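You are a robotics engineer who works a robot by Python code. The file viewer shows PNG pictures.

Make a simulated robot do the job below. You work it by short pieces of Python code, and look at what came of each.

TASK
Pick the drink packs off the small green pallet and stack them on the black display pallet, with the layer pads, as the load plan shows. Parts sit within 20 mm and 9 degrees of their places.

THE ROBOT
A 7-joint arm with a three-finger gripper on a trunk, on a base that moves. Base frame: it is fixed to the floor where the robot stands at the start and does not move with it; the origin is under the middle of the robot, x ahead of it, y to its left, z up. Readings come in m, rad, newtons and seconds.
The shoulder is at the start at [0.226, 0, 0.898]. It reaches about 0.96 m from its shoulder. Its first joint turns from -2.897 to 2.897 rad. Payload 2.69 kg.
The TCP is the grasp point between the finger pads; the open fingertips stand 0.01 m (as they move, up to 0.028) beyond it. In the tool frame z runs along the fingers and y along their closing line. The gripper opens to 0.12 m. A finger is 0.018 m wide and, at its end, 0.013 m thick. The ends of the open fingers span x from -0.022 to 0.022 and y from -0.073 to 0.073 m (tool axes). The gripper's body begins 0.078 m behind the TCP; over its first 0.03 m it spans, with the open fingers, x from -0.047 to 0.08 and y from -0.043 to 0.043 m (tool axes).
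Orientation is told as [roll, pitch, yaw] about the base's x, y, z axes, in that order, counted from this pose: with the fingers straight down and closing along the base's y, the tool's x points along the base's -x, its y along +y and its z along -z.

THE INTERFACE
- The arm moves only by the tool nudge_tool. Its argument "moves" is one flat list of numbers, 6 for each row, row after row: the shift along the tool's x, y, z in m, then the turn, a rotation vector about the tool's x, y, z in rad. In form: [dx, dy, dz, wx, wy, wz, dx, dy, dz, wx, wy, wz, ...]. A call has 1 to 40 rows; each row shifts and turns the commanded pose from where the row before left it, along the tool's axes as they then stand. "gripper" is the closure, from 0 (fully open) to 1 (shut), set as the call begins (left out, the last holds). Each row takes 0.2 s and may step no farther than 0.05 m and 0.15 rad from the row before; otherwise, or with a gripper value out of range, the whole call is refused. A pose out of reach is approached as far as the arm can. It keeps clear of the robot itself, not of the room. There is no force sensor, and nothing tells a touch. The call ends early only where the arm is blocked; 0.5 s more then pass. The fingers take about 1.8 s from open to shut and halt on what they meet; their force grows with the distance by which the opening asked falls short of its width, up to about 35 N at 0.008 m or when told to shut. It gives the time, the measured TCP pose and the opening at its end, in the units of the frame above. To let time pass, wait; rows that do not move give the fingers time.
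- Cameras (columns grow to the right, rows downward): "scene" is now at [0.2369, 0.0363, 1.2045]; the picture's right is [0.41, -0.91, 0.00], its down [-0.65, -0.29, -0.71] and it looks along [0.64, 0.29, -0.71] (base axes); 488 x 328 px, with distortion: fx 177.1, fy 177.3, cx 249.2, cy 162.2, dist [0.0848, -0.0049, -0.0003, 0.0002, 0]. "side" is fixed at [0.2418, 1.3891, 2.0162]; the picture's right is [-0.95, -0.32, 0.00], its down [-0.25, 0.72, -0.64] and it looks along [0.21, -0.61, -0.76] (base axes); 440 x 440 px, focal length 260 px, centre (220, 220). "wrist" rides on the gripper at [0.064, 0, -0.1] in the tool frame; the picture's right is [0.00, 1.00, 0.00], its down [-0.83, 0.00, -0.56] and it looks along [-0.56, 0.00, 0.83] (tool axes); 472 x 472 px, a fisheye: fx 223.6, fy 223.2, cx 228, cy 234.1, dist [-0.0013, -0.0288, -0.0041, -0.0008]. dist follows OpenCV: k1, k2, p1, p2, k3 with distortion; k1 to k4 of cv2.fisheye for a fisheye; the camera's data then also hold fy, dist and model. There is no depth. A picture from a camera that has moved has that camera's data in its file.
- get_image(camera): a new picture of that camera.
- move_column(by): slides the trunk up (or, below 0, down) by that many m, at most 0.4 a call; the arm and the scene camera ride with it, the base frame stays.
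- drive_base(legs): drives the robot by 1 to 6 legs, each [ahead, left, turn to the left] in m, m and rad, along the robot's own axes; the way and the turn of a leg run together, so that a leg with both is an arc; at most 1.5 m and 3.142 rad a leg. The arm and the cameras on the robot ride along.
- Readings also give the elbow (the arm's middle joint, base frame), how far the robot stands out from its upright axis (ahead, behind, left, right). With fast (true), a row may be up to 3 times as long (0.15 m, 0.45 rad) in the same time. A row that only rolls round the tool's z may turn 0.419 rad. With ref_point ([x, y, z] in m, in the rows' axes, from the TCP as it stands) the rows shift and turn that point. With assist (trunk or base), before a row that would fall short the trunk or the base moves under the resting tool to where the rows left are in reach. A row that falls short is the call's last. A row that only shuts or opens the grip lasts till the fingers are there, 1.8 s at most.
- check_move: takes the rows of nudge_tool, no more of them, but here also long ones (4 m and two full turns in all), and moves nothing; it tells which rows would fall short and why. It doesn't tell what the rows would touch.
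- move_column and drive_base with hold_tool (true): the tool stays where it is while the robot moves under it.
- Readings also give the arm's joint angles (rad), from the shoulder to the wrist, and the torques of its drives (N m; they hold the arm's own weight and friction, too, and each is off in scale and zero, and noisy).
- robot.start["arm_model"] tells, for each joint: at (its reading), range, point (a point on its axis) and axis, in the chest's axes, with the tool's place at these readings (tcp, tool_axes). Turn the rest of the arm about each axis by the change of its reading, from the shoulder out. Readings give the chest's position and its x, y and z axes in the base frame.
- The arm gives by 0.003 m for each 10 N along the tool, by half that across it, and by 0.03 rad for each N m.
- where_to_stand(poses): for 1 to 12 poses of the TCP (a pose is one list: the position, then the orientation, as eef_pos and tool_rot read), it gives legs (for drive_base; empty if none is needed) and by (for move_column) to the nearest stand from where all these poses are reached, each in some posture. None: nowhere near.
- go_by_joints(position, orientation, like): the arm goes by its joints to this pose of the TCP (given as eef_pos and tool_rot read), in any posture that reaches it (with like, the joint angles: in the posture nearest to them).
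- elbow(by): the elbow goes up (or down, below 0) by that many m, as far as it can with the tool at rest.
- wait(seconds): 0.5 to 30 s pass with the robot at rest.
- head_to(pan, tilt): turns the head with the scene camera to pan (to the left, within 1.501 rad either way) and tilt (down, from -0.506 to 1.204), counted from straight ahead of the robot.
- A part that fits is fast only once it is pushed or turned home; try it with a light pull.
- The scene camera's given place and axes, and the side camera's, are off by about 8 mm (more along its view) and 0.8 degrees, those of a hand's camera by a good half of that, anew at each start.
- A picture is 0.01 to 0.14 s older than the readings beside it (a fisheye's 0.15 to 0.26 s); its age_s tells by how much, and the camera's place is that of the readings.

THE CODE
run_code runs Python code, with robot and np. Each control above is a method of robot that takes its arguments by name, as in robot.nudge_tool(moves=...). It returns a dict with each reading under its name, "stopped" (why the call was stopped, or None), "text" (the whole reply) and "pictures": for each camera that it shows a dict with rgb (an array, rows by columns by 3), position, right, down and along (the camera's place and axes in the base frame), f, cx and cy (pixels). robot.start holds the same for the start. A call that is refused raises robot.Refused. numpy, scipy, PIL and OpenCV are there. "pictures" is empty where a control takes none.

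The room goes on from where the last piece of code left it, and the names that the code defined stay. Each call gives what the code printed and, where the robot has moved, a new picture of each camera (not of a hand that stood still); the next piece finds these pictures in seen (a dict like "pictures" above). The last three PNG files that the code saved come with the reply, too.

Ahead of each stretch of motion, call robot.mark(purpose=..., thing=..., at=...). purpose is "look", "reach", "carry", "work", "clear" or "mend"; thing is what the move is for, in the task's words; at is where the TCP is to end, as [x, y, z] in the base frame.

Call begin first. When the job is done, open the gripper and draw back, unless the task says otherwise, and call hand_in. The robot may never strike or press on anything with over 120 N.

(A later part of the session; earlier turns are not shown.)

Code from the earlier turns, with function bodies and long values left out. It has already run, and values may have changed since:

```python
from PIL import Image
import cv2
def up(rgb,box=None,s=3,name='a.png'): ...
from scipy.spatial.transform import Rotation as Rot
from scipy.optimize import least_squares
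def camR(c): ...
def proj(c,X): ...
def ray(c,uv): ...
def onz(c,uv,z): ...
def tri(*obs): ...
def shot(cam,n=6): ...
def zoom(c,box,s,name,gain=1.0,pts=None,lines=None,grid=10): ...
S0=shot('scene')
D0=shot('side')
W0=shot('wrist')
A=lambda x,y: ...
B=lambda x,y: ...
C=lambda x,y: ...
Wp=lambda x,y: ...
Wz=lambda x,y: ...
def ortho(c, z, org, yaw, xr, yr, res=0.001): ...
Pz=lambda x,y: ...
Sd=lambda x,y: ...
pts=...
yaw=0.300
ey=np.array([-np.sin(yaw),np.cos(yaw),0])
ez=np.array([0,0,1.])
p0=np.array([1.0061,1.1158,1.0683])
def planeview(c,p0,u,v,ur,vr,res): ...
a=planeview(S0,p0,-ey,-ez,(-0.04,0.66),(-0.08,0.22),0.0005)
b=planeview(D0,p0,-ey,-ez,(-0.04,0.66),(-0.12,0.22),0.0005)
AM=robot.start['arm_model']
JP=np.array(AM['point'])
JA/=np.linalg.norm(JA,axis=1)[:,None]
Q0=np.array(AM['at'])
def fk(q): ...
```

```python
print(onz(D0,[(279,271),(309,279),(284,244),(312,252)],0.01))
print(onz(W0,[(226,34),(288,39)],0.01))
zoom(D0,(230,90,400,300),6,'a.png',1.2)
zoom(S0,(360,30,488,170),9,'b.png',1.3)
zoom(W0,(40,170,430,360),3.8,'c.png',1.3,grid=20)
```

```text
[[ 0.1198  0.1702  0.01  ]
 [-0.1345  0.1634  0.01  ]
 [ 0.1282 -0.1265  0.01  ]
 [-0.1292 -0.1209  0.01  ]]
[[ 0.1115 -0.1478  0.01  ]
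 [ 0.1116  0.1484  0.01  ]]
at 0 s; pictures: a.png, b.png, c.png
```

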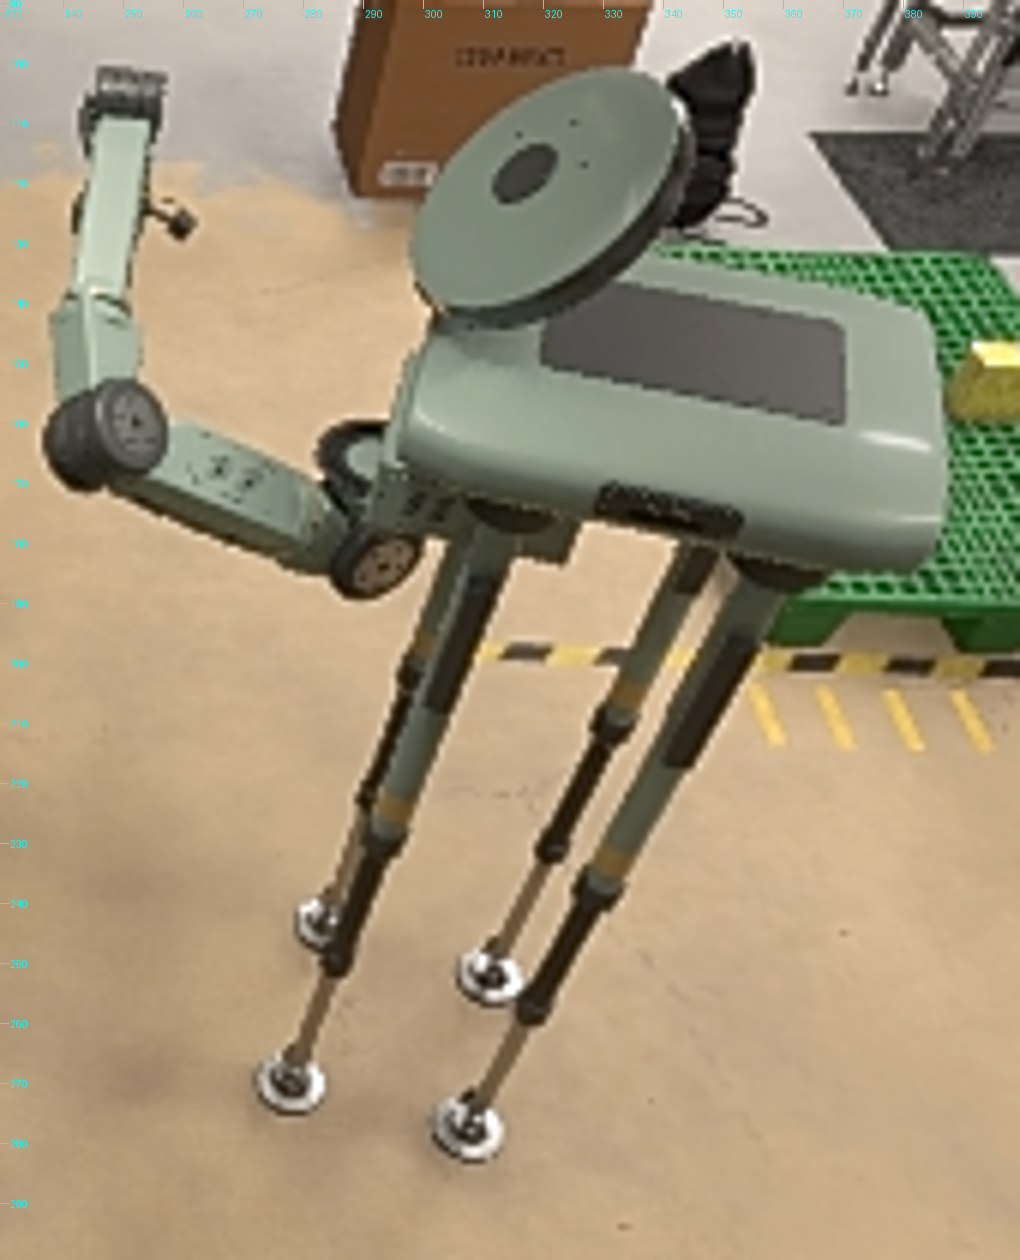

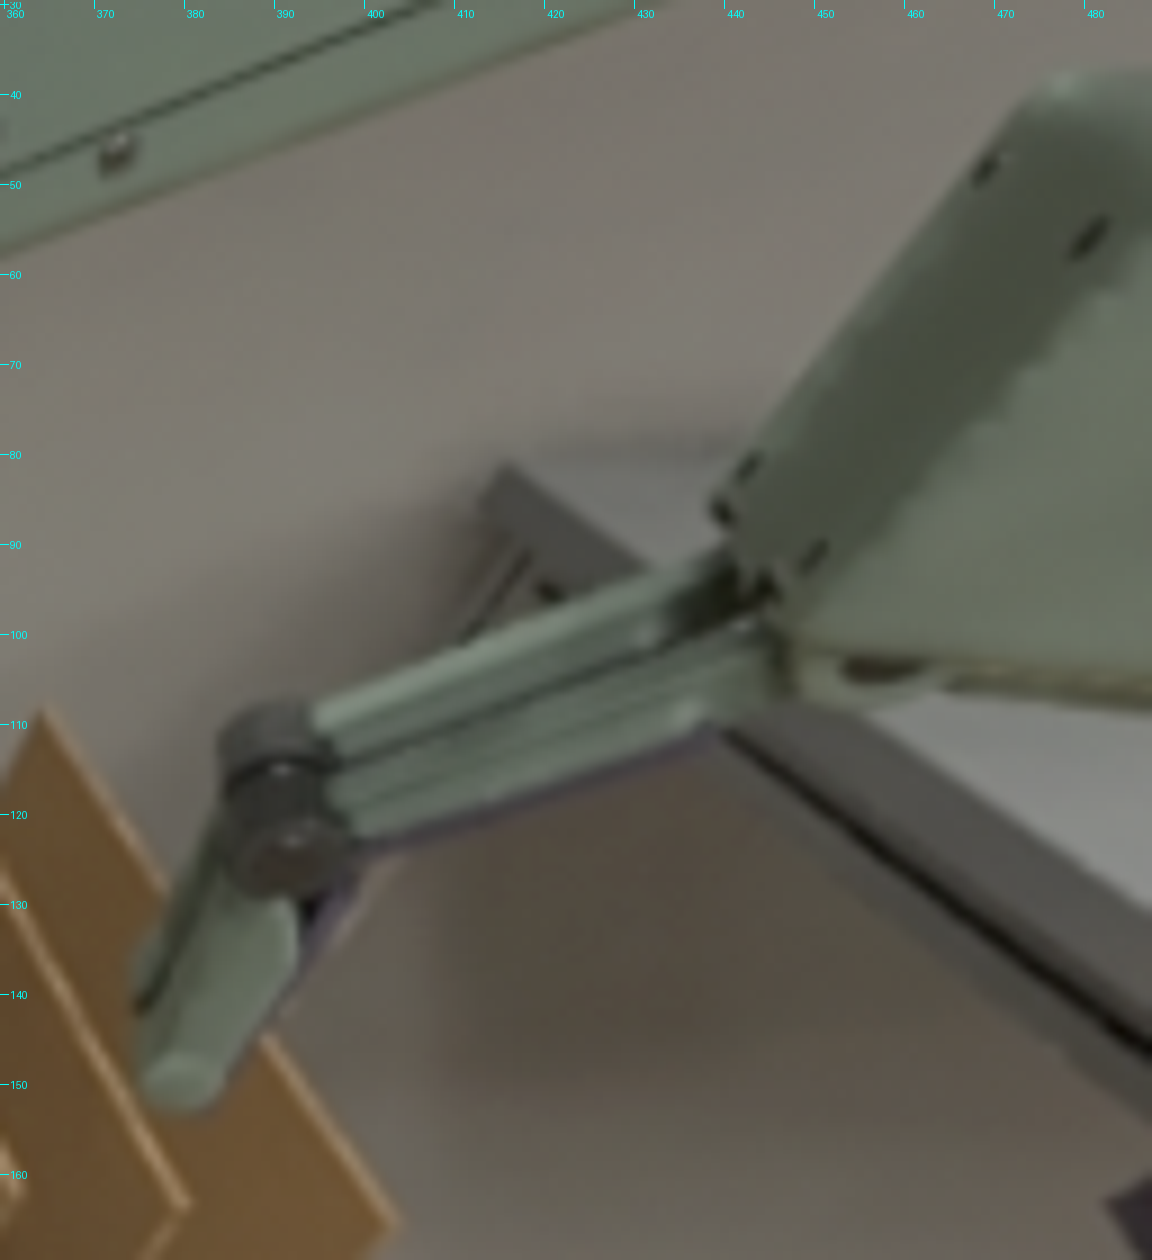

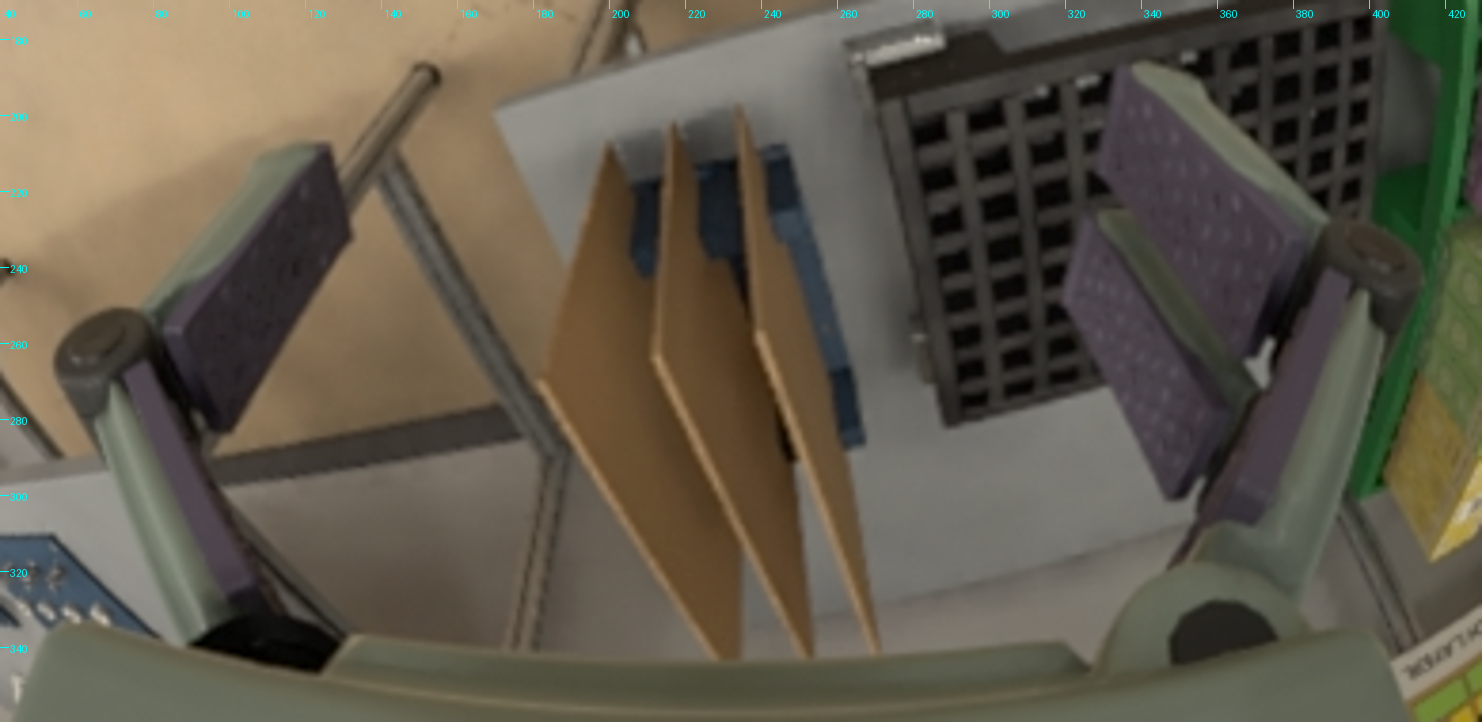

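```python
RD=np.diag([-1.,1,-1])
def Rtool(rpy): return Rot.from_euler('xyz',rpy).as_matrix()@RD
def rpy_of(R): return Rot.from_matrix(R@RD).as_euler('xyz')
st=robot.start
Rt=Rtool(st['tool_rot']); pt=np.array(st['eef_pos'])
Wt=dict(W0); Wt['position']=Rt.T@(W0['position']-pt)
for k in ('right','down','along'): Wt[k]=Rt.T@W0[k]
print({k:Wt[k] for k in ('position','right','down','along')})
F=lambda x,y:(x/3.8+39.5,y/3.8+169.5)
def ony(c,uv,y):
    d=ray(c,uv); t=(y-c['position'][1])/d[:,1]; return c['position']+d*t[:,None]
print(ony(Wt,[F(330,146),F(353,237),F(232,428),F(182,330)],-0.06))
print(ony(Wt,[F(1118,68),F(1097,170),F(1250,355),F(1303,235),F(1087,213),F(1062,300),F(1170,498),F(1222,408)],0.06))
def onx(c,uv,x):
    d=ray(c,uv); t=(x-c['position'][0])/d[:,0]; return c['position']+d*t[:,None]
print(onx(Wt,[F(102,345),F(55,365),F(150,330)],0.01), onx(Wt,[F(1368,252),F(1420,275),F(1322,235)],0.023))
print(np.linalg.norm(Rtool([0.3,0.2,0.1])))
r=robot.check_move(moves=[0,0,0.05,0,0,0]); print(r)
```

```text
{'position': array([ 0.065 , -0.0004, -0.0985]), 'right': array([0.0052, 1.    , 0.0016]), 'down': array([-0.8323,  0.0053, -0.5545]), 'along': array([-0.5545,  0.0015,  0.8323])}
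[[ 0.0102 -0.06    0.011 ]
 [-0.0068 -0.06    0.0113]
 [-0.0047 -0.06   -0.0352]
 [ 0.0117 -0.06   -0.0362]]
[[ 0.0234  0.06    0.0127]
 [ 0.0061  0.06    0.0121]
 [ 0.0097  0.06   -0.0373]
 [ 0.0262  0.06   -0.0377]
 [-0.0017  0.06    0.0118]
 [-0.0197  0.06    0.0121]
 [-0.0166  0.06   -0.0358]
 [ 0.001   0.06   -0.0368]]
[[ 0.01   -0.073  -0.0379]
 [ 0.01   -0.0787 -0.0423]
 [ 0.01   -0.0669 -0.0345]] [[ 0.023   0.0738 -0.0361]
 [ 0.023   0.0799 -0.0407]
 [ 0.023   0.0682 -0.0326]]
1.7320508075688776
{'stopped': None, 'text': 'every row is in reach', 'every row is in reach': '', 'pictures': {}}
at 0 s; pictures: scene, wrist, side
```

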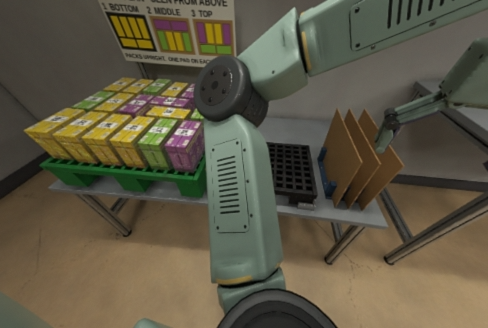

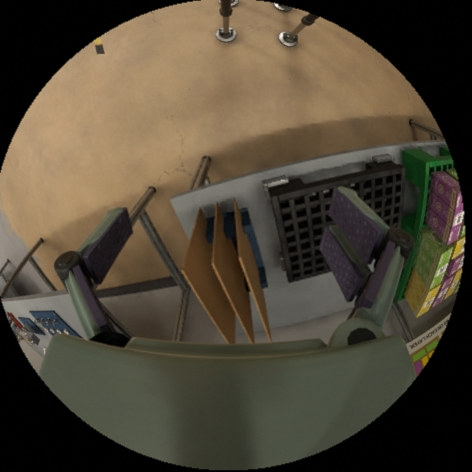

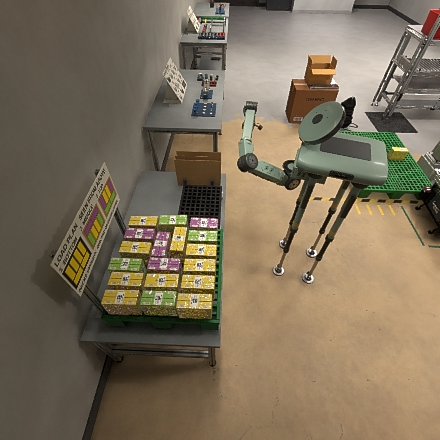

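```python
O=np.array([0.792,0.209,0]); 
def RT(): return Rot.from_euler('z',yaw).as_matrix()
def T2W(p): return O+RT()@np.array(p,float)
def W2T(p): return (np.array(p,float)-O)@RT()
LOG=[]
def note(r):
    global last
    last=r; LOG.append({k:v for k,v in r.items() if k!='pictures'})
    print('t %.1f'%r['t'],'T',W2T(r['eef_pos']),'rpy',np.array(r['tool_rot'])-[0,0,yaw],'gap',r['finger_gap'],'stopped',r['stopped'])
    print('   q',r['joint angles'],'elbowT',W2T(r['elbow']),'chest z',r['chest position'][2],'base',r['robot x, y, heading'])
    return r
last=robot.start
def leg_to(xy,h):
    x,y,h0=last['robot x, y, heading']; d=np.array(xy[:2])-[x,y]; c,s=np.cos(h0),np.sin(h0)
    d=np.array([c*d[0]+s*d[1],-s*d[0]+c*d[1]]); th=h-h0
    V=np.eye(2) if abs(th)<1e-4 else np.array([[np.sin(th),-(1-np.cos(th))],[1-np.cos(th),np.sin(th)]])/th
    v=np.linalg.solve(V,d); return [float(v[0]),float(v[1]),float(th)]
VIEWS={'W0':(W0,robot.start),'S0':(S0,robot.start)}
robot.mark(purpose='reach',thing='drink packs on the green pallet',at=[0.755,0.338,1.15])
note(robot.move_column(by=0.125))
leg=leg_to(T2W([-0.556,0.27,0]),yaw); print(leg)
note(robot.drive_base(legs=[leg]))
note(robot.head_to(pan=0.0,tilt=0.95))
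S1=shot('scene'); W1=shot('wrist'); D1=shot('side'); VIEWS['W1']=(W1,last); VIEWS['S1']=(S1,last)
print(last['text'])
zoom(S1,(0,0,488,328),3,'a.png',1.3,grid=20); zoom(W1,(0,0,472,400),3,'b.png',1.3,grid=20)
```

```text
t 2.1 T [-0.3257 -0.2585  1.1508] rpy [-0.001 -0.001 -0.301] gap 0.1201 stopped None
   q [-0.688, 2.061, 0.922, 1.775, 0.89, 2.009, 1.726] elbowT [-0.3067  0.0576  1.2119] chest z 1.0233 base [-0.0023, -0.0015, -0.003]
[0.22719043857247462, 0.27470763833828654, 0.303]
t 5.0 T [0.0047 0.1367 1.1493] rpy [-0.001  0.     0.003] gap 0.1201 stopped None
   q [-0.686, 2.063, 0.922, 1.775, 0.888, 2.011, 1.728] elbowT [-0.072   0.4455  1.2121] chest z 1.0238 base [0.1835, 0.3053, 0.301]
t 6.2 T [0.0055 0.1385 1.1505] rpy [-0.001  0.     0.003] gap 0.1201 stopped None
   q [-0.686, 2.063, 0.922, 1.773, 0.89, 2.011, 1.728] elbowT [-0.0746  0.4451  1.2098] chest z 1.0228 base [0.1837, 0.3058, 0.301]
t: 6.2
eef_pos: [0.7563, 0.3429, 1.1505]
tool_rot: [-0.001, 0.0, 0.303]
finger_gap: 0.1201
joint angles: [-0.686, 2.063, 0.922, 1.773, 0.89, 2.011, 1.728]
joint torques: [-0.18, 11.89, -7.86, -4.77, 0.0, 0.08, -0.09]
elbow: [0.5892, 0.6122, 1.2098]
trunk travel left (down, up): [-0.6, 0.013]
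robot x, y, heading: [0.1837, 0.3058, 0.301]
stands out: [0.605, 0.306, 0.306, 0.306]
chest position: [0.3034, 0.3421, 1.0228]
chest axes: [[0.9546, 0.2978, 0.0], [-0.2978, 0.9546, 0.0], [0.0, 0.0, 1.0]]
head pan, tilt: [0.0, 0.951]
at 6 s; pictures: scene, wrist, side, a.png, b.png
```

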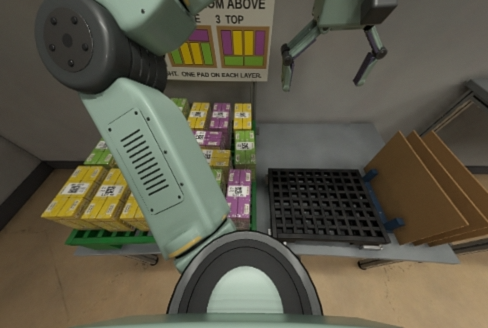

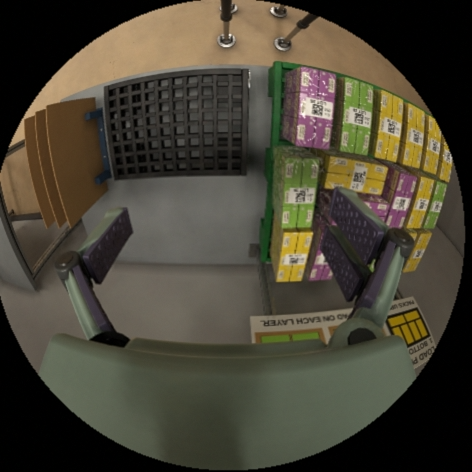

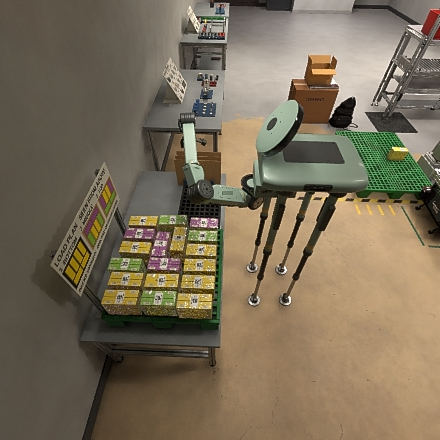

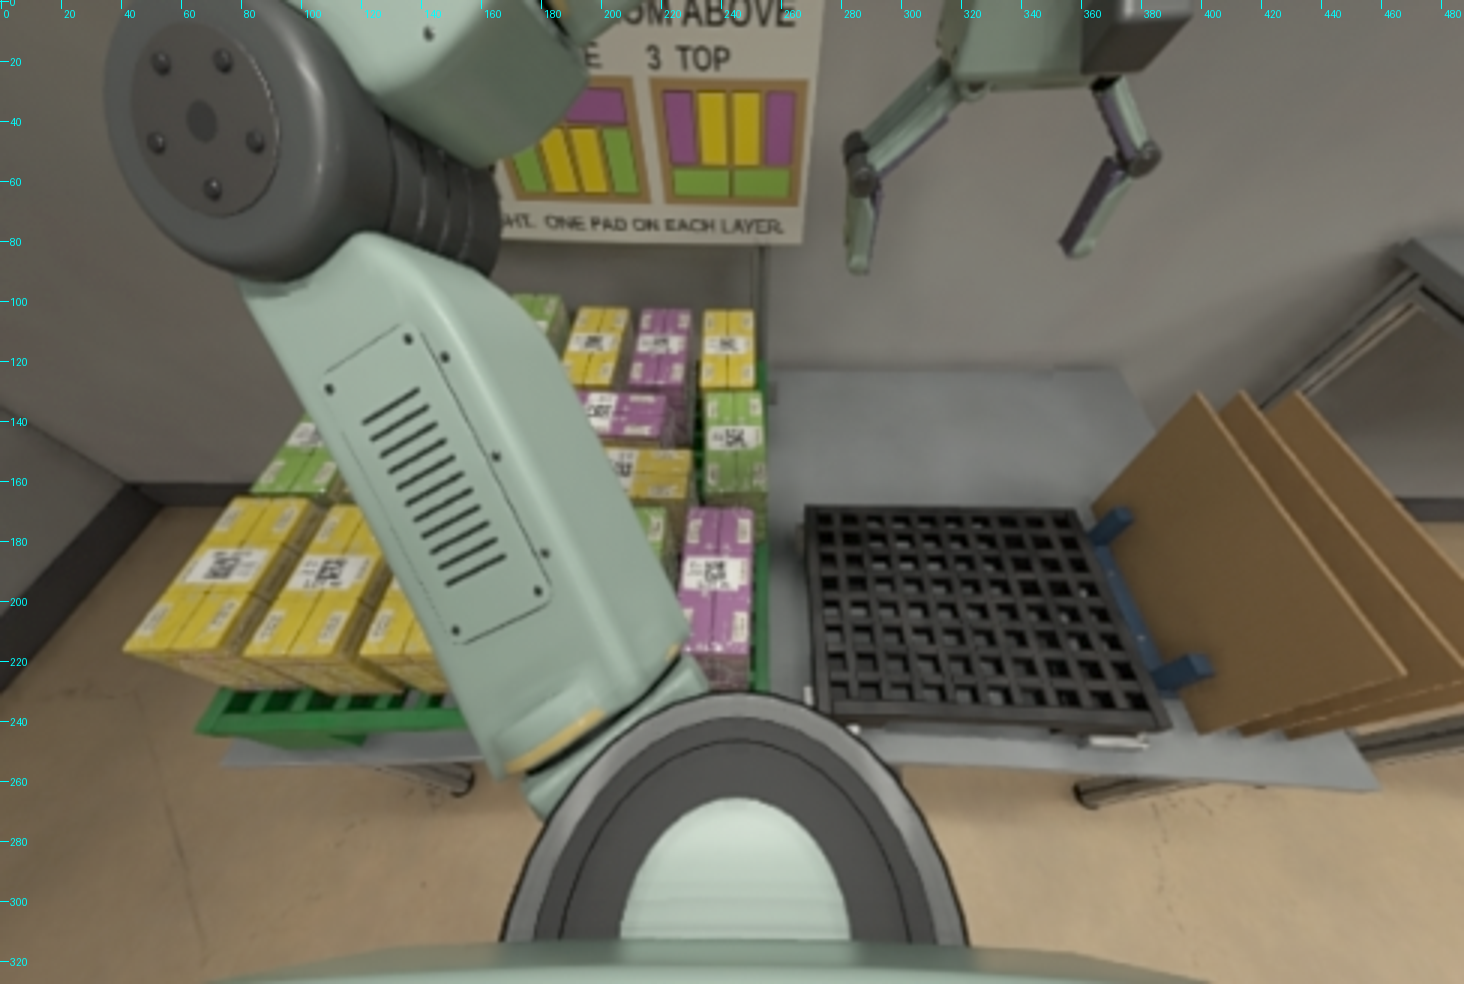

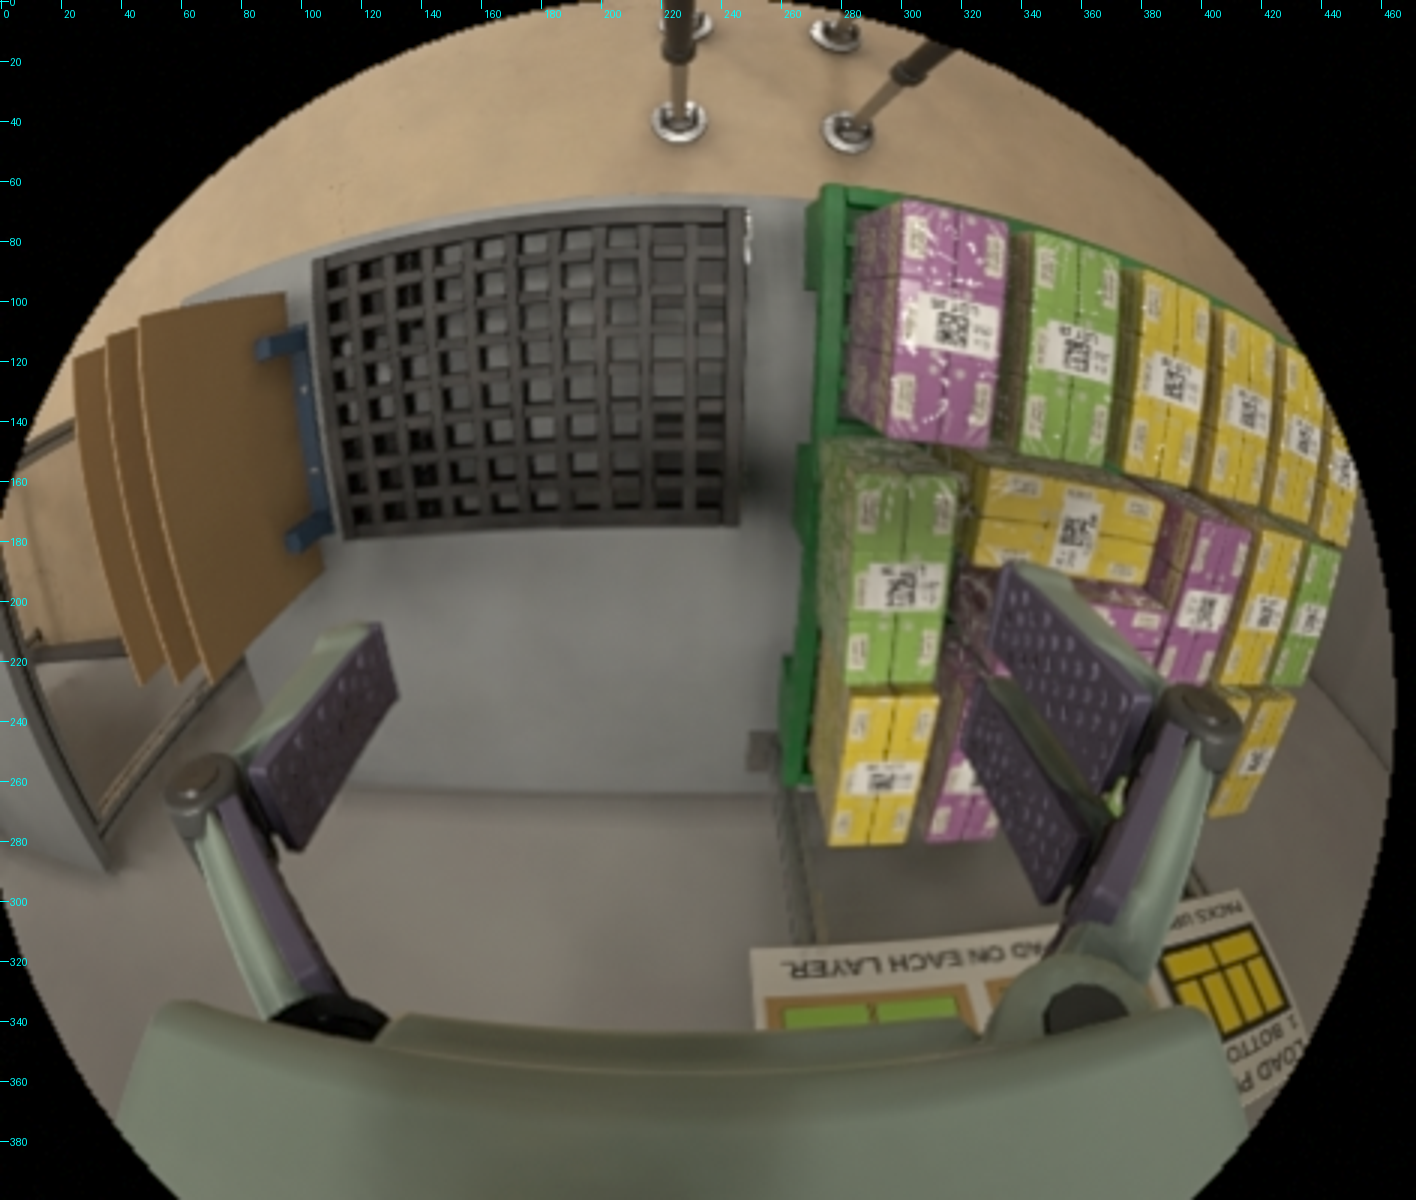

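```python
zoom(W1,(260,50,460,290),5,'a.png',1.2); zoom(W1,(10,55,260,240),6,'b.png',1.5); zoom(S1,(180,90,488,270),5,'c.png',1.5)
```

```text
at 6 s; pictures: a.png, b.png, c.png
```

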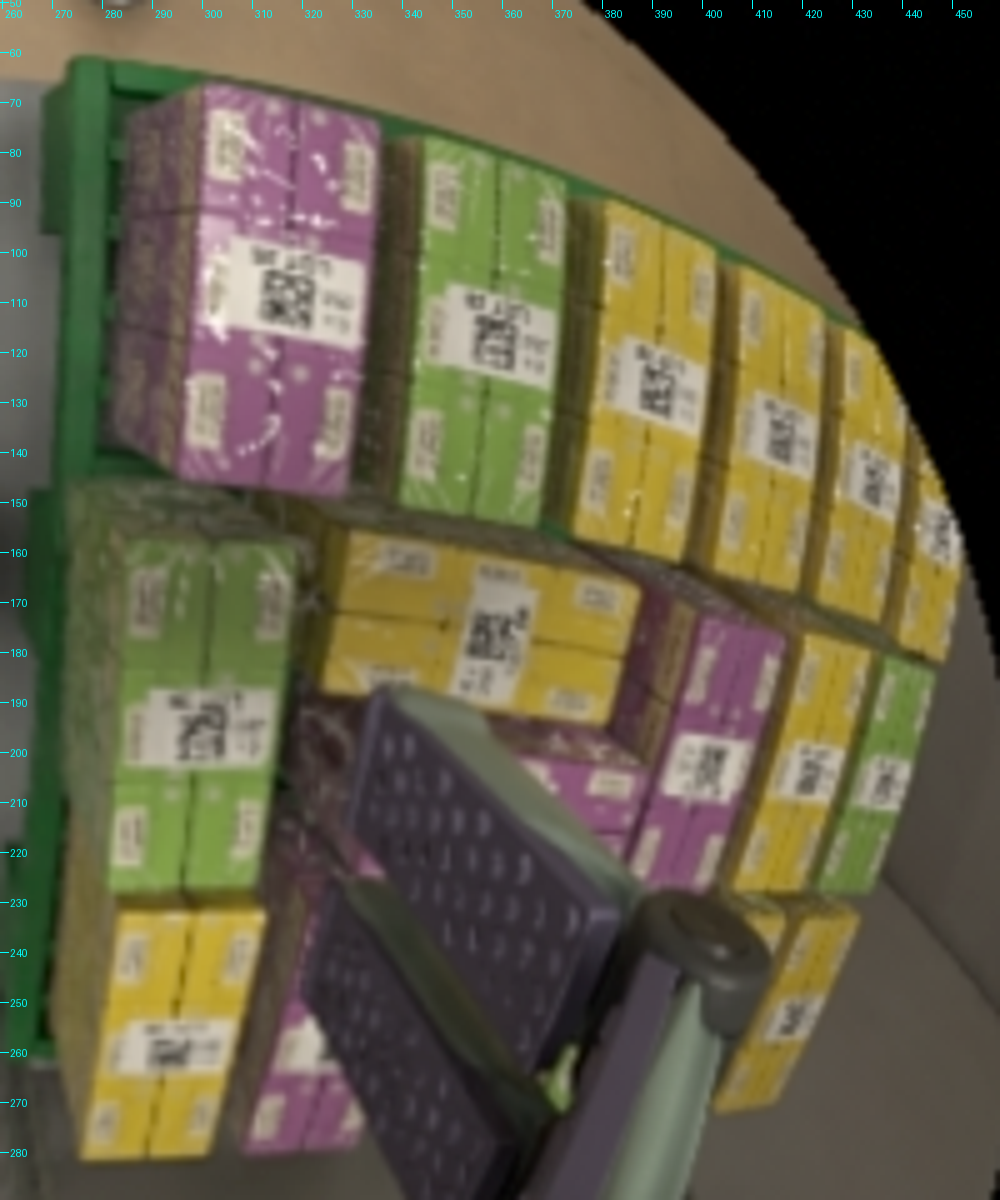

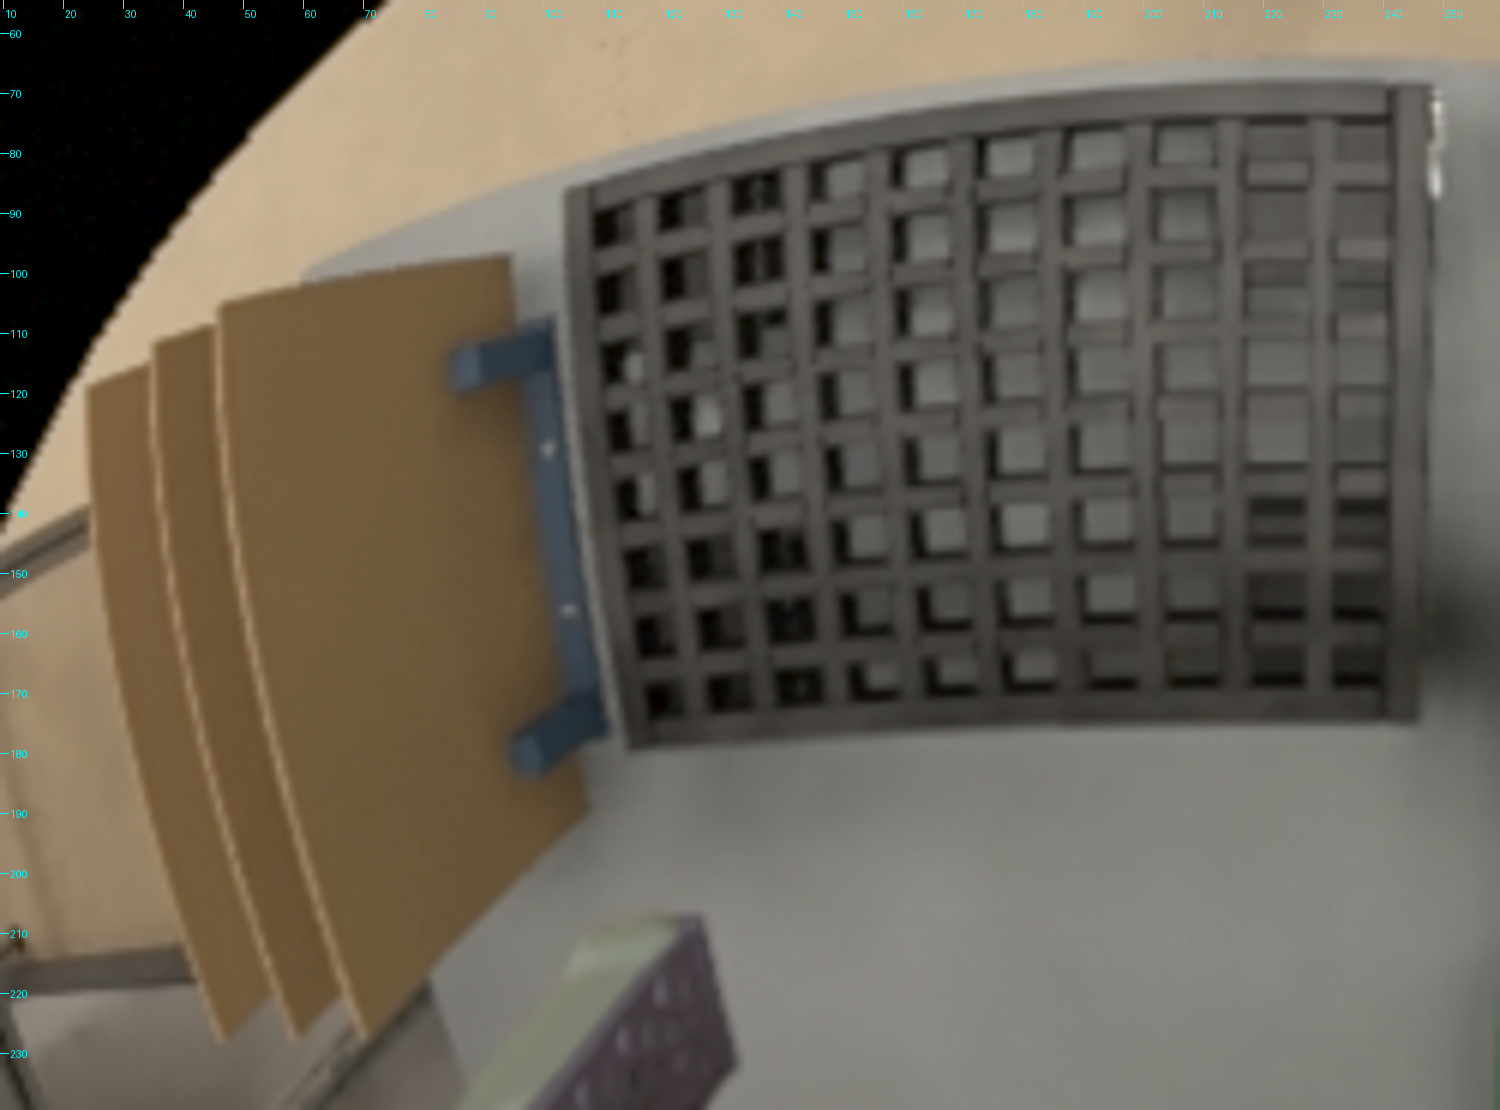

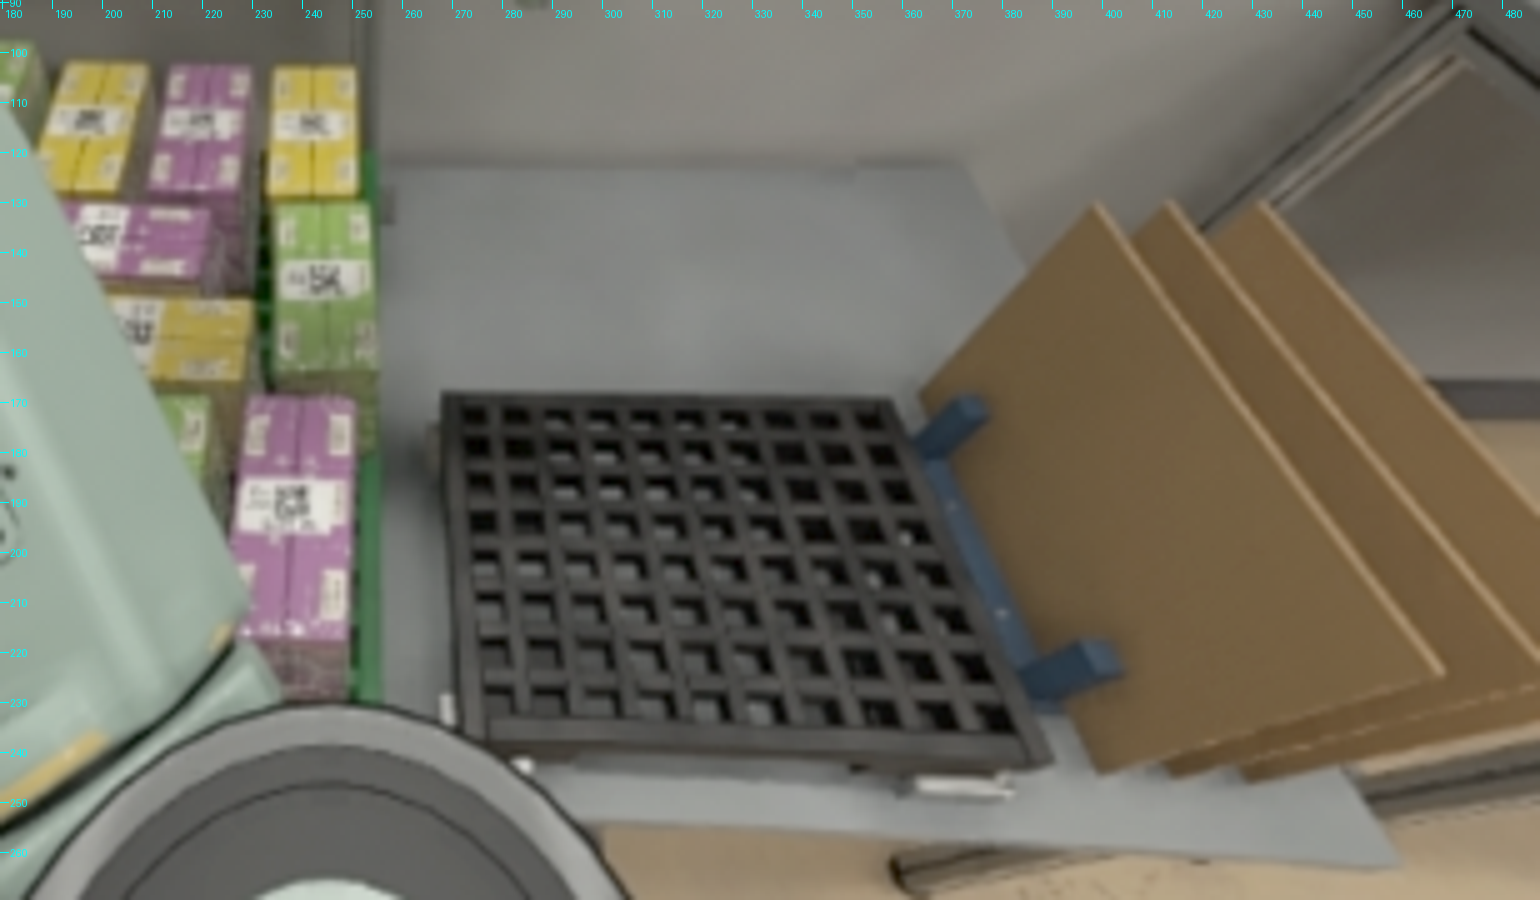

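```python
Z=lambda s,u0,v0:(lambda x,y:(x/s+u0-.5,y/s+v0-.5))
obs=[]
def add(view,f,d):
    for name,cs in d.items():
        for k,p in cs.items(): obs.append((view,name,k,f(*p)))
add('W1',Z(5,260,50),dict(N1=dict(nr=(203,84),nl=(381,119),fl=(347,496),fr=(178,479)),N2=dict(nr=(423,135),nl=(566,181),fl=(536,528),fr=(398,506)),
 N3=dict(nr=(605,200),nl=(717,245),fl=(683,562),fr=(571,538)),N4=dict(nr=(741,265),nl=(826,310),fl=(797,592),fr=(713,568)),N5=dict(fl=(880,624),fr=(816,600)),
 M1=dict(nr=(128,537),nl=(299,541),fl=(258,888),fr=(108,889)),Ma=dict(nr=(348,530),nl=(641,582),fl=(608,724),fr=(322,692)),M4=dict(nr=(700,616),nl=(786,632)),
 M5=dict(nr=(802,632),nl=(871,651),fl=(806,891),fr=(729,889)),M6=dict(nr=(883,654),nl=(935,672),fl=(873,892),fr=(818,891)),F1=dict(nr=(117,910),nl=(265,908),fl=(210,1157),fr=(80,1160)),F2=dict(fr=(243,1153)),F6=dict(nl=(859,908),fl=(771,1106),fr=(713,1113))))
add('W1',Z(6,10,55),dict(bp=dict(nr=(564,189),nl=(1431,85),fl=(1420,722),fr=(627,751)),p1=dict(tn=(218,304),bn=(512,255),tf=(365,1043),bf=(590,808)),p2=dict(tn=(153,343),tf=(298,1041)),p3=dict(tn=(86,387),tf=(222,1043))))
add('S1',Z(5,180,90),dict(bp=dict(fl=(441,391),fr=(893,399),nr=(1053,760)),p1=dict(tf=(1097,203),tn=(1443,673),bn=(1098,774),bf=(917,393)),p2=dict(tf=(1169,200),bn=(1172,779)),p3=dict(tf=(1262,201),bn=(1247,783)),tab=dict(nr=(1402,865)),
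 N1=dict(fl=(249,396),fr=(356,398),nr=(348,640)),M1=dict(fl=(275,202),fr=(370,202),nr=(379,371),nl=(273,370)),F1=dict(fl=(273,66),fr=(356,66),nr=(359,196),nl=(266,195)),F2=dict(fl=(169,65),fr=(252,66),nr=(237,192),nl=(149,190)),F3=dict(fl=(67,62),fr=(149,63),nr=(119,192))))
add('S1',Z(3,0,0),dict(N6=dict(nl=(123,650),fl=(235,497),fr=(313,499),nr=(228,654)),N5=dict(nl=(244,655),nr=(345,657),fl=(331,505)),gp=dict(nl=(196,730))))
add('W1',Z(5,260,50),dict(gp=dict(nr=(72,55))))
add('S0',A,dict(N6=dict(nl=(95,492),nr=(272,508),fr=(525,348),fl=(392,335)),N5=dict(nl=(298,520),nr=(472,535),fr=(690,370),fl=(548,359)),N4=dict(nl=(502,543),nr=(668,557),fr=(848,386),fl=(707,376)),N3=dict(nl=(697,562),nr=(848,576),fr=(1017,402),fl=(882,392)),
 N2=dict(nl=(892,581),nr=(1045,596),fr=(1178,415),fl=(1045,408)),N1=dict(nl=(1083,600),nr=(1232,612),fr=(1342,428),fl=(1215,421)),Ma=dict(nl=(945,380),nr=(1222,412),fr=(1268,348),fl=(1003,320)),F6=dict(fl=(787,120)),gp=dict(nl=(203,738),nr=(1312,828))))
add('S0',B,dict(bp=dict(nr=(538,842),fr=(472,442)),p1=dict(tf=(697,145),tn=(900,578),bn=(683,943)),p2=dict(tf=(795,146),tn=(1047,590),bn=(786,955)),p3=dict(tf=(918,148),tn=(1235,607),bn=(897,968)),tab=dict(nr=(1108,1092))))
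add('W0',Wz,dict(bp=dict(nr=(553,330),fr=(645,763),nl=(1222,185)),tab=dict(nr=(48,345)),p1=dict(tn=(400,638),bn=(372,337)),p2=dict(tn=(263,668),bn=(286,360)),p3=dict(tn=(112,703),bn=(201,385)),gp=dict(nr=(1332,163)),F1=dict(fr=(1283,938))))
add('D0',C,dict(N6=dict(nl=(730,1012),nr=(731,924),fr=(527,920),fl=(517,1008)),N5=dict(nl=(745,895),nr=(752,812),fr=(553,807),fl=(545,888)),N1=dict(nl=(767,528),nr=(768,465),fr=(604,463),fl=(598,527)),
 F6=dict(fl=(67,985),nl=(287,988),nr=(295,900),fr=(88,897)),F1=dict(nl=(403,517),nr=(410,456),fr=(243,455),fl=(230,514)),M1=dict(nl=(580,508),nr=(584,450),fr=(417,450),fl=(408,506)),M6=dict(nl=(513,994),nr=(523,906),fr=(317,903),fl=(299,990)),
 F5=dict(nl=(310,878),nr=(323,797),fr=(122,791),fl=(104,869)),F4=dict(nl=(302,787),nr=(315,711),fr=(125,705),fl=(104,779)),F3=dict(nl=(357,676),nr=(369,611),fr=(192,605),fl=(173,671)),
 M4=dict(nl=(535,786),nr=(543,708),fr=(357,702),fl=(342,779)),Mb=dict(nl=(457,698),nr=(482,552),fr=(400,549),fl=(366,694)),
 p1=dict(tf=(506,118),tn=(785,127)),p3=dict(tf=(518,67),tn=(785,73)),bp=dict(nr=(790,277)),gp=dict(nl=(778,1083),nr=(795,535)),tab=dict(nr=(815,205))))
VIEWS['D0']=(D0,None)
PK={'N%d'%(i+1):[-0.05,0.27+0.097*i,0] for i in range(6)}
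PK.update({'F%d'%(i+1):[0.32,0.27+0.097*i,0] for i in range(6)})
PK.update({'M%d'%(i+1):[0.135,0.27+0.097*i,0] for i in (0,3,4,5)}); PK['Ma']=[0.085,0.39,0]; PK['Mb']=[0.18,0.43,0]
names=list(PK)
def corr(c,e):
    d=dict(c); R=camR(c); d['position']=c['position']+R.T@e[:3]; R2=Rot.from_rotvec(e[3:]).as_matrix().T@R
    d['right'],d['down'],d['along']=R2; return d
def corner(p,k,L,W,z):
    sx=-1 if k[0]=='n' else 1; sy=1 if k[1]=='l' else -1; c,s=np.cos(p[2]),np.sin(p[2])
    return np.array([p[0]+c*sx*L/2-s*sy*W/2,p[1]+s*sx*L/2+c*sy*W/2,z])
def unpack(x):
    m=dict(eW=x[0:6],eS=x[6:12],eD=x[12:18],L=x[18],W=x[19],z=x[20],bp=x[21:27],pad=x[27:30],tab=x[30:33],gp=x[33:38],pp=x[38:50].reshape(3,4),pk=x[50:50+54].reshape(-1,3),ev=x[104:].reshape(-1,6)); return m
vn=['W0','W1','S0','S1']
def point(m,name,k):
    if name in PK:
        p=m['pk'][names.index(name)]; return corner(p,k,*((m['W'],m['L']) if name in('Ma','Mb') else (m['L'],m['W'])),m['z'])
    if name=='bp': b=m['bp']; return corner(b[:3],k,b[3],b[4],b[5])
    if name=='tab': return m['tab']
    if name=='gp': g=m['gp']; return np.array([g[0],g[1],g[4]]) if k=='nl' else np.array([g[2],g[3],g[4]])
    p=m['pp'][int(name[1])-1]; L,H,z=m['pad']; sx=-1 if k[1]=='n' else 1
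    return np.array([p[0]+sx*L/2,p[1]+sx*L/2*p[2]-(H*p[3] if k[0]=='b' else 0),z-(H if k[0]=='b' else 0)])
def cams(m):
    cs={}
    for v in VIEWS:
        c=corr(VIEWS[v][0],m['e'+v[0]])
        if v in vn: c=corr(c,m['ev'][vn.index(v)])
        cs[v]=c
    return cs
def res(x):
    m=unpack(x); cs=cams(m); r=[]
    for v in cs:
        o=[q for q in obs if q[0]==v]
        if not o: continue
        X=np.array([T2W(point(m,q[1],q[2])) for q in o]); r.append(((proj(cs[v],X)-np.array([q[3] for q in o]))/0.5).ravel())
    r+=[m['eW']/([.003]*3+[.006]*3),m['eS']/([.008]*3+[.012]*3),m['eD']/([.008]*3+[.012]*3),(m['ev']/([.001]*3+[.0012]*3)).ravel(),m['pk'][:,2]/0.03]
    # finger pad corners
    cw=corr(Wt,m['eW']); 
    a=ony(cw,[F(330,146),F(353,237)],-0.06); b=ony(cw,[F(1118,68),F(1097,170),F(1087,213),F(1062,300)],0.06)
    r+=[np.array([a[:,0].mean(),b[:,0].mean(),a[:,2].mean()-0.010,b[:,2].mean()-0.010,a[:,2].mean()-b[:,2].mean()])/[.001,.001,.001,.001,.0007]]
    return np.concatenate(r)
x0=np.r_[np.zeros(18),.165,.075,.81,0,0,0,.3,.4,.63,.35,.26,.8,-.17,-.5,.52,-.17,.83,-.17,.24,.69,[.03,-.31,0,0,.03,-.37,0,0,.03,-.43,0,0],np.array([PK[n] for n in names]).ravel(),np.zeros(24)]
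sol=least_squares(res,x0,loss='soft_l1',x_scale=0.01); M=unpack(sol.x)
cov=np.linalg.inv(sol.jac.T@sol.jac); SD=unpack(np.sqrt(np.diag(cov)))
for k in M:
    if k!='pk': print(k,M[k],'+-',SD[k] if k not in('ev','pp') else '')
for n,p in zip(names,M['pk']): print(n,p)
print('rms px',np.sqrt(np.mean(sol.fun[:2*len(obs)]**2))*.5)
```

```text
eW [ 0.0016  0.0027 -0.0003  0.0023 -0.0091  0.0025] +- [0.0004 0.0008 0.0007 0.0024 0.0026 0.0025]
eS [ 0.0024 -0.0082 -0.0105  0.0047 -0.0019 -0.0078] +- [0.0021 0.0022 0.0019 0.0023 0.0029 0.0024]
eD [-0.0019  0.0033 -0.001   0.004   0.011  -0.0141] +- [0.0057 0.0053 0.0056 0.003  0.0035 0.0039]
L 0.16411079361993572 +- 0.0006927601653752555
W 0.07465757549391097 +- 0.0004910723164128761
z 0.8249980473071113 +- 0.0020577962654360683
bp [-0.0091 -0.0125 -0.0017  0.2971  0.398   0.653 ] +- [0.0019 0.0014 0.0037 0.0016 0.0017 0.0024]
pad [0.3482 0.261  0.8246] +- [0.0014 0.0017 0.0019]
tab [-0.189  -0.4832  0.5521] +- [0.0025 0.0031 0.0042]
gp [-0.1796  0.8378 -0.178   0.2439  0.6994] +- [0.0033 0.0041 0.002  0.0018 0.0031]
pp [[ 0.0307 -0.2967  0.0045  0.0212]
 [ 0.0308 -0.3465  0.0069  0.0203]
 [ 0.031  -0.4077  0.0032 -0.0174]] +- 
ev [[-0.      0.0005 -0.0006  0.      0.0001  0.0007]
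 [ 0.0001 -0.0004  0.0006  0.0001 -0.0003 -0.0007]
 [-0.0004  0.0001 -0.0009  0.0002  0.0002  0.0003]
 [ 0.0004 -0.0002  0.0007 -0.0002 -0.0003 -0.0004]] +- 
N1 [-0.0649  0.3055 -0.0104]
N2 [-0.0645  0.4014  0.014 ]
N3 [-0.0642  0.4974  0.0094]
N4 [-0.0642  0.5936  0.0361]
N5 [-0.0635  0.6872  0.0328]
N6 [-0.0556  0.7872  0.0249]
F1 [0.2977 0.3043 0.0273]
F2 [0.298  0.4009 0.0077]
F3 [0.2974 0.4944 0.0017]
F4 [0.324  0.6047 0.0112]
F5 [0.298  0.6882 0.0118]
F6 [0.2985 0.7826 0.0303]
M1 [0.1223 0.2906 0.0487]
M4 [0.1231 0.5944 0.0159]
M5 [0.1174 0.6881 0.0255]
M6 [0.1155 0.7811 0.0277]
Ma [ 0.0683  0.4265 -0.0081]
Mb [0.162  0.4653 0.0078]
rms px 0.47454604220309093
at 6 s; pictures: none, as the robot has not moved
```

```python
from scipy.spatial.transform import Slerp
for n,p in zip(names,M['pk']): PK[n]=list(p)
E={'W':M['eW'].copy(),'S':M['eS'].copy(),'D':M['eD'].copy()}
ZT=0.825; PL,PW,PH=0.165,0.075,0.125
def Rdown(a=0.0): return Rot.from_euler('z',a).as_matrix()@RD     # tool rotation in the table frame
def meas(r=None):
    r=r or last; return W2T(r['eef_pos']), RT().T@Rtool(r['tool_rot'])
CMD=list(meas())
def densify(wps,start=None):
    # wps: dicts p,R,v(speed limit on the leg to it),r(blend radius at it)
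    p0,R0=start or CMD
    P=[np.array(p0,float)]+[np.array(w['p'],float) for w in wps]; Rs=[R0]
    for w in wps: Rs.append(w.get('R') if w.get('R') is not None else Rs[-1])
    V=[w.get('v',0.24) for w in wps]; n=len(wps)
    sl=Slerp(np.arange(n+1),Rot.from_matrix(Rs))
    ln=[max(np.linalg.norm(P[i+1]-P[i]),1e-6) for i in range(n)]
    rad=[0]+[min(wps[i].get('r',0.05),ln[i]*(0.5 if i>0 else 0.95),ln[i+1]*(0.5 if i<n-2 else 0.95)) for i in range(n-1)]+[0]
    pos=lambda u:(lambda i:P[i]+(u-i)*(P[i+1]-P[i]))(min(int(u),n-1))
    pts=[];us=[];vs=[]
    for i in range(n):
        a=i+rad[i]/ln[i]; b=i+1-rad[i+1]/ln[i]
        for u in np.linspace(a,b,60,endpoint=(i==n-1)): pts.append(pos(u)); us.append(u); vs.append(V[i])
        if i<n-1:
            c=i+1+rad[i+1]/ln[i+1]
            for t in np.linspace(0,1,30,endpoint=False):
                pts.append((1-t)**2*pos(b)+2*t*(1-t)*P[i+1]+t*t*pos(c)); us.append((1-t)**2*b+2*t*(1-t)*(i+1)+t*t*c); vs.append(V[i]*(1-t)+V[i+1]*t)
    return np.array(pts),np.clip(us,0,n),np.array(vs),sl
def plan(wps,start=None,acc=0.5,wmax=0.72):
    pts,us,vs,sl=densify(wps,start); Rr=sl(us)
    ds=np.maximum(np.linalg.norm(np.diff(pts,axis=0),axis=1),(Rr[:-1].inv()*Rr[1:]).magnitude()*0.24/wmax)+1e-9
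    v=vs.copy(); v[0]=v[-1]=0.01
    for i in range(1,len(v)): v[i]=min(v[i],np.sqrt(v[i-1]**2+2*acc*ds[i-1]))
    for i in range(len(v)-2,-1,-1): v[i]=min(v[i],np.sqrt(v[i+1]**2+2*acc*ds[i]))
    t=np.r_[0,np.cumsum(ds/((v[1:]+v[:-1])/2))]; N=max(1,int(np.ceil(t[-1]/0.2))); ts=np.linspace(0,t[-1],N+1)
    Pp=np.array([np.interp(ts,t,pts[:,k]) for k in range(3)]).T; RR=sl(np.clip(np.interp(ts,t,us),0,us[-1])).as_matrix()
    return Pp,RR
def rows_of(Pp,RR):
    return np.array([np.r_[RR[i].T@(Pp[i+1]-Pp[i]),Rot.from_matrix(RR[i].T@RR[i+1]).as_rotvec()] for i in range(len(Pp)-1)])
def check(wps,start=None):
    Pp,RR=plan(wps,start)
    if start is not None: Pp=np.r_[[CMD[0]],Pp]; RR=np.r_[[CMD[1]],RR]
    if len(Pp)>41:
        ix=np.unique(np.linspace(0,len(Pp)-1,41).round().astype(int)); Pp=Pp[ix]; RR=RR[ix]
    return len(Pp)-1,robot.check_move(moves=rows_of(Pp,RR).ravel().tolist())['text']
def go(wps,grip=None,**kw):
    Pp,RR=plan(wps,**kw); rows=rows_of(Pp,RR)
    for i in range(0,len(rows),40):
        a=dict(moves=rows[i:i+40].ravel().tolist())
        if grip is not None and i==0: a['gripper']=float(grip)
        r=note(robot.nudge_tool(**a))
        if r['stopped']: CMD[:]=meas(); print(r['text']); return r
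    CMD[:]=[Pp[-1],RR[-1]]; p,R=meas()
    print('   rows',len(rows),'err mm',(p-CMD[0])*1000,'rot',Rot.from_matrix(R@CMD[1].T).as_rotvec())
    return r
def grip(g):
    return note(robot.nudge_tool(moves=[0]*6,gripper=float(g)))
def mark(purpose,thing,pT): robot.mark(purpose=purpose,thing=thing,at=[round(float(v),4) for v in T2W(pT)])
p=PK['N6']; wps=[dict(p=[p[0],p[1],ZT+0.065],R=Rdown(0.015))]
wps=[dict(p=[p[0]+0.02,p[1]-0.1,ZT+0.14],R=Rdown(0.015),r=0.1)]+wps
print(check(wps))
```

```text
(17, 'would fall short: row 13, 14, 15, 16, 17 (row 13: joint 6, 7 at its end (1 is at the shoulder); short by 0.047 m and 0.0 rad; another posture of the arm reaches the last pose; with assist the robot looks for a place from which the rows are in reach)')
at 6 s; pictures: scene, wrist, side
```

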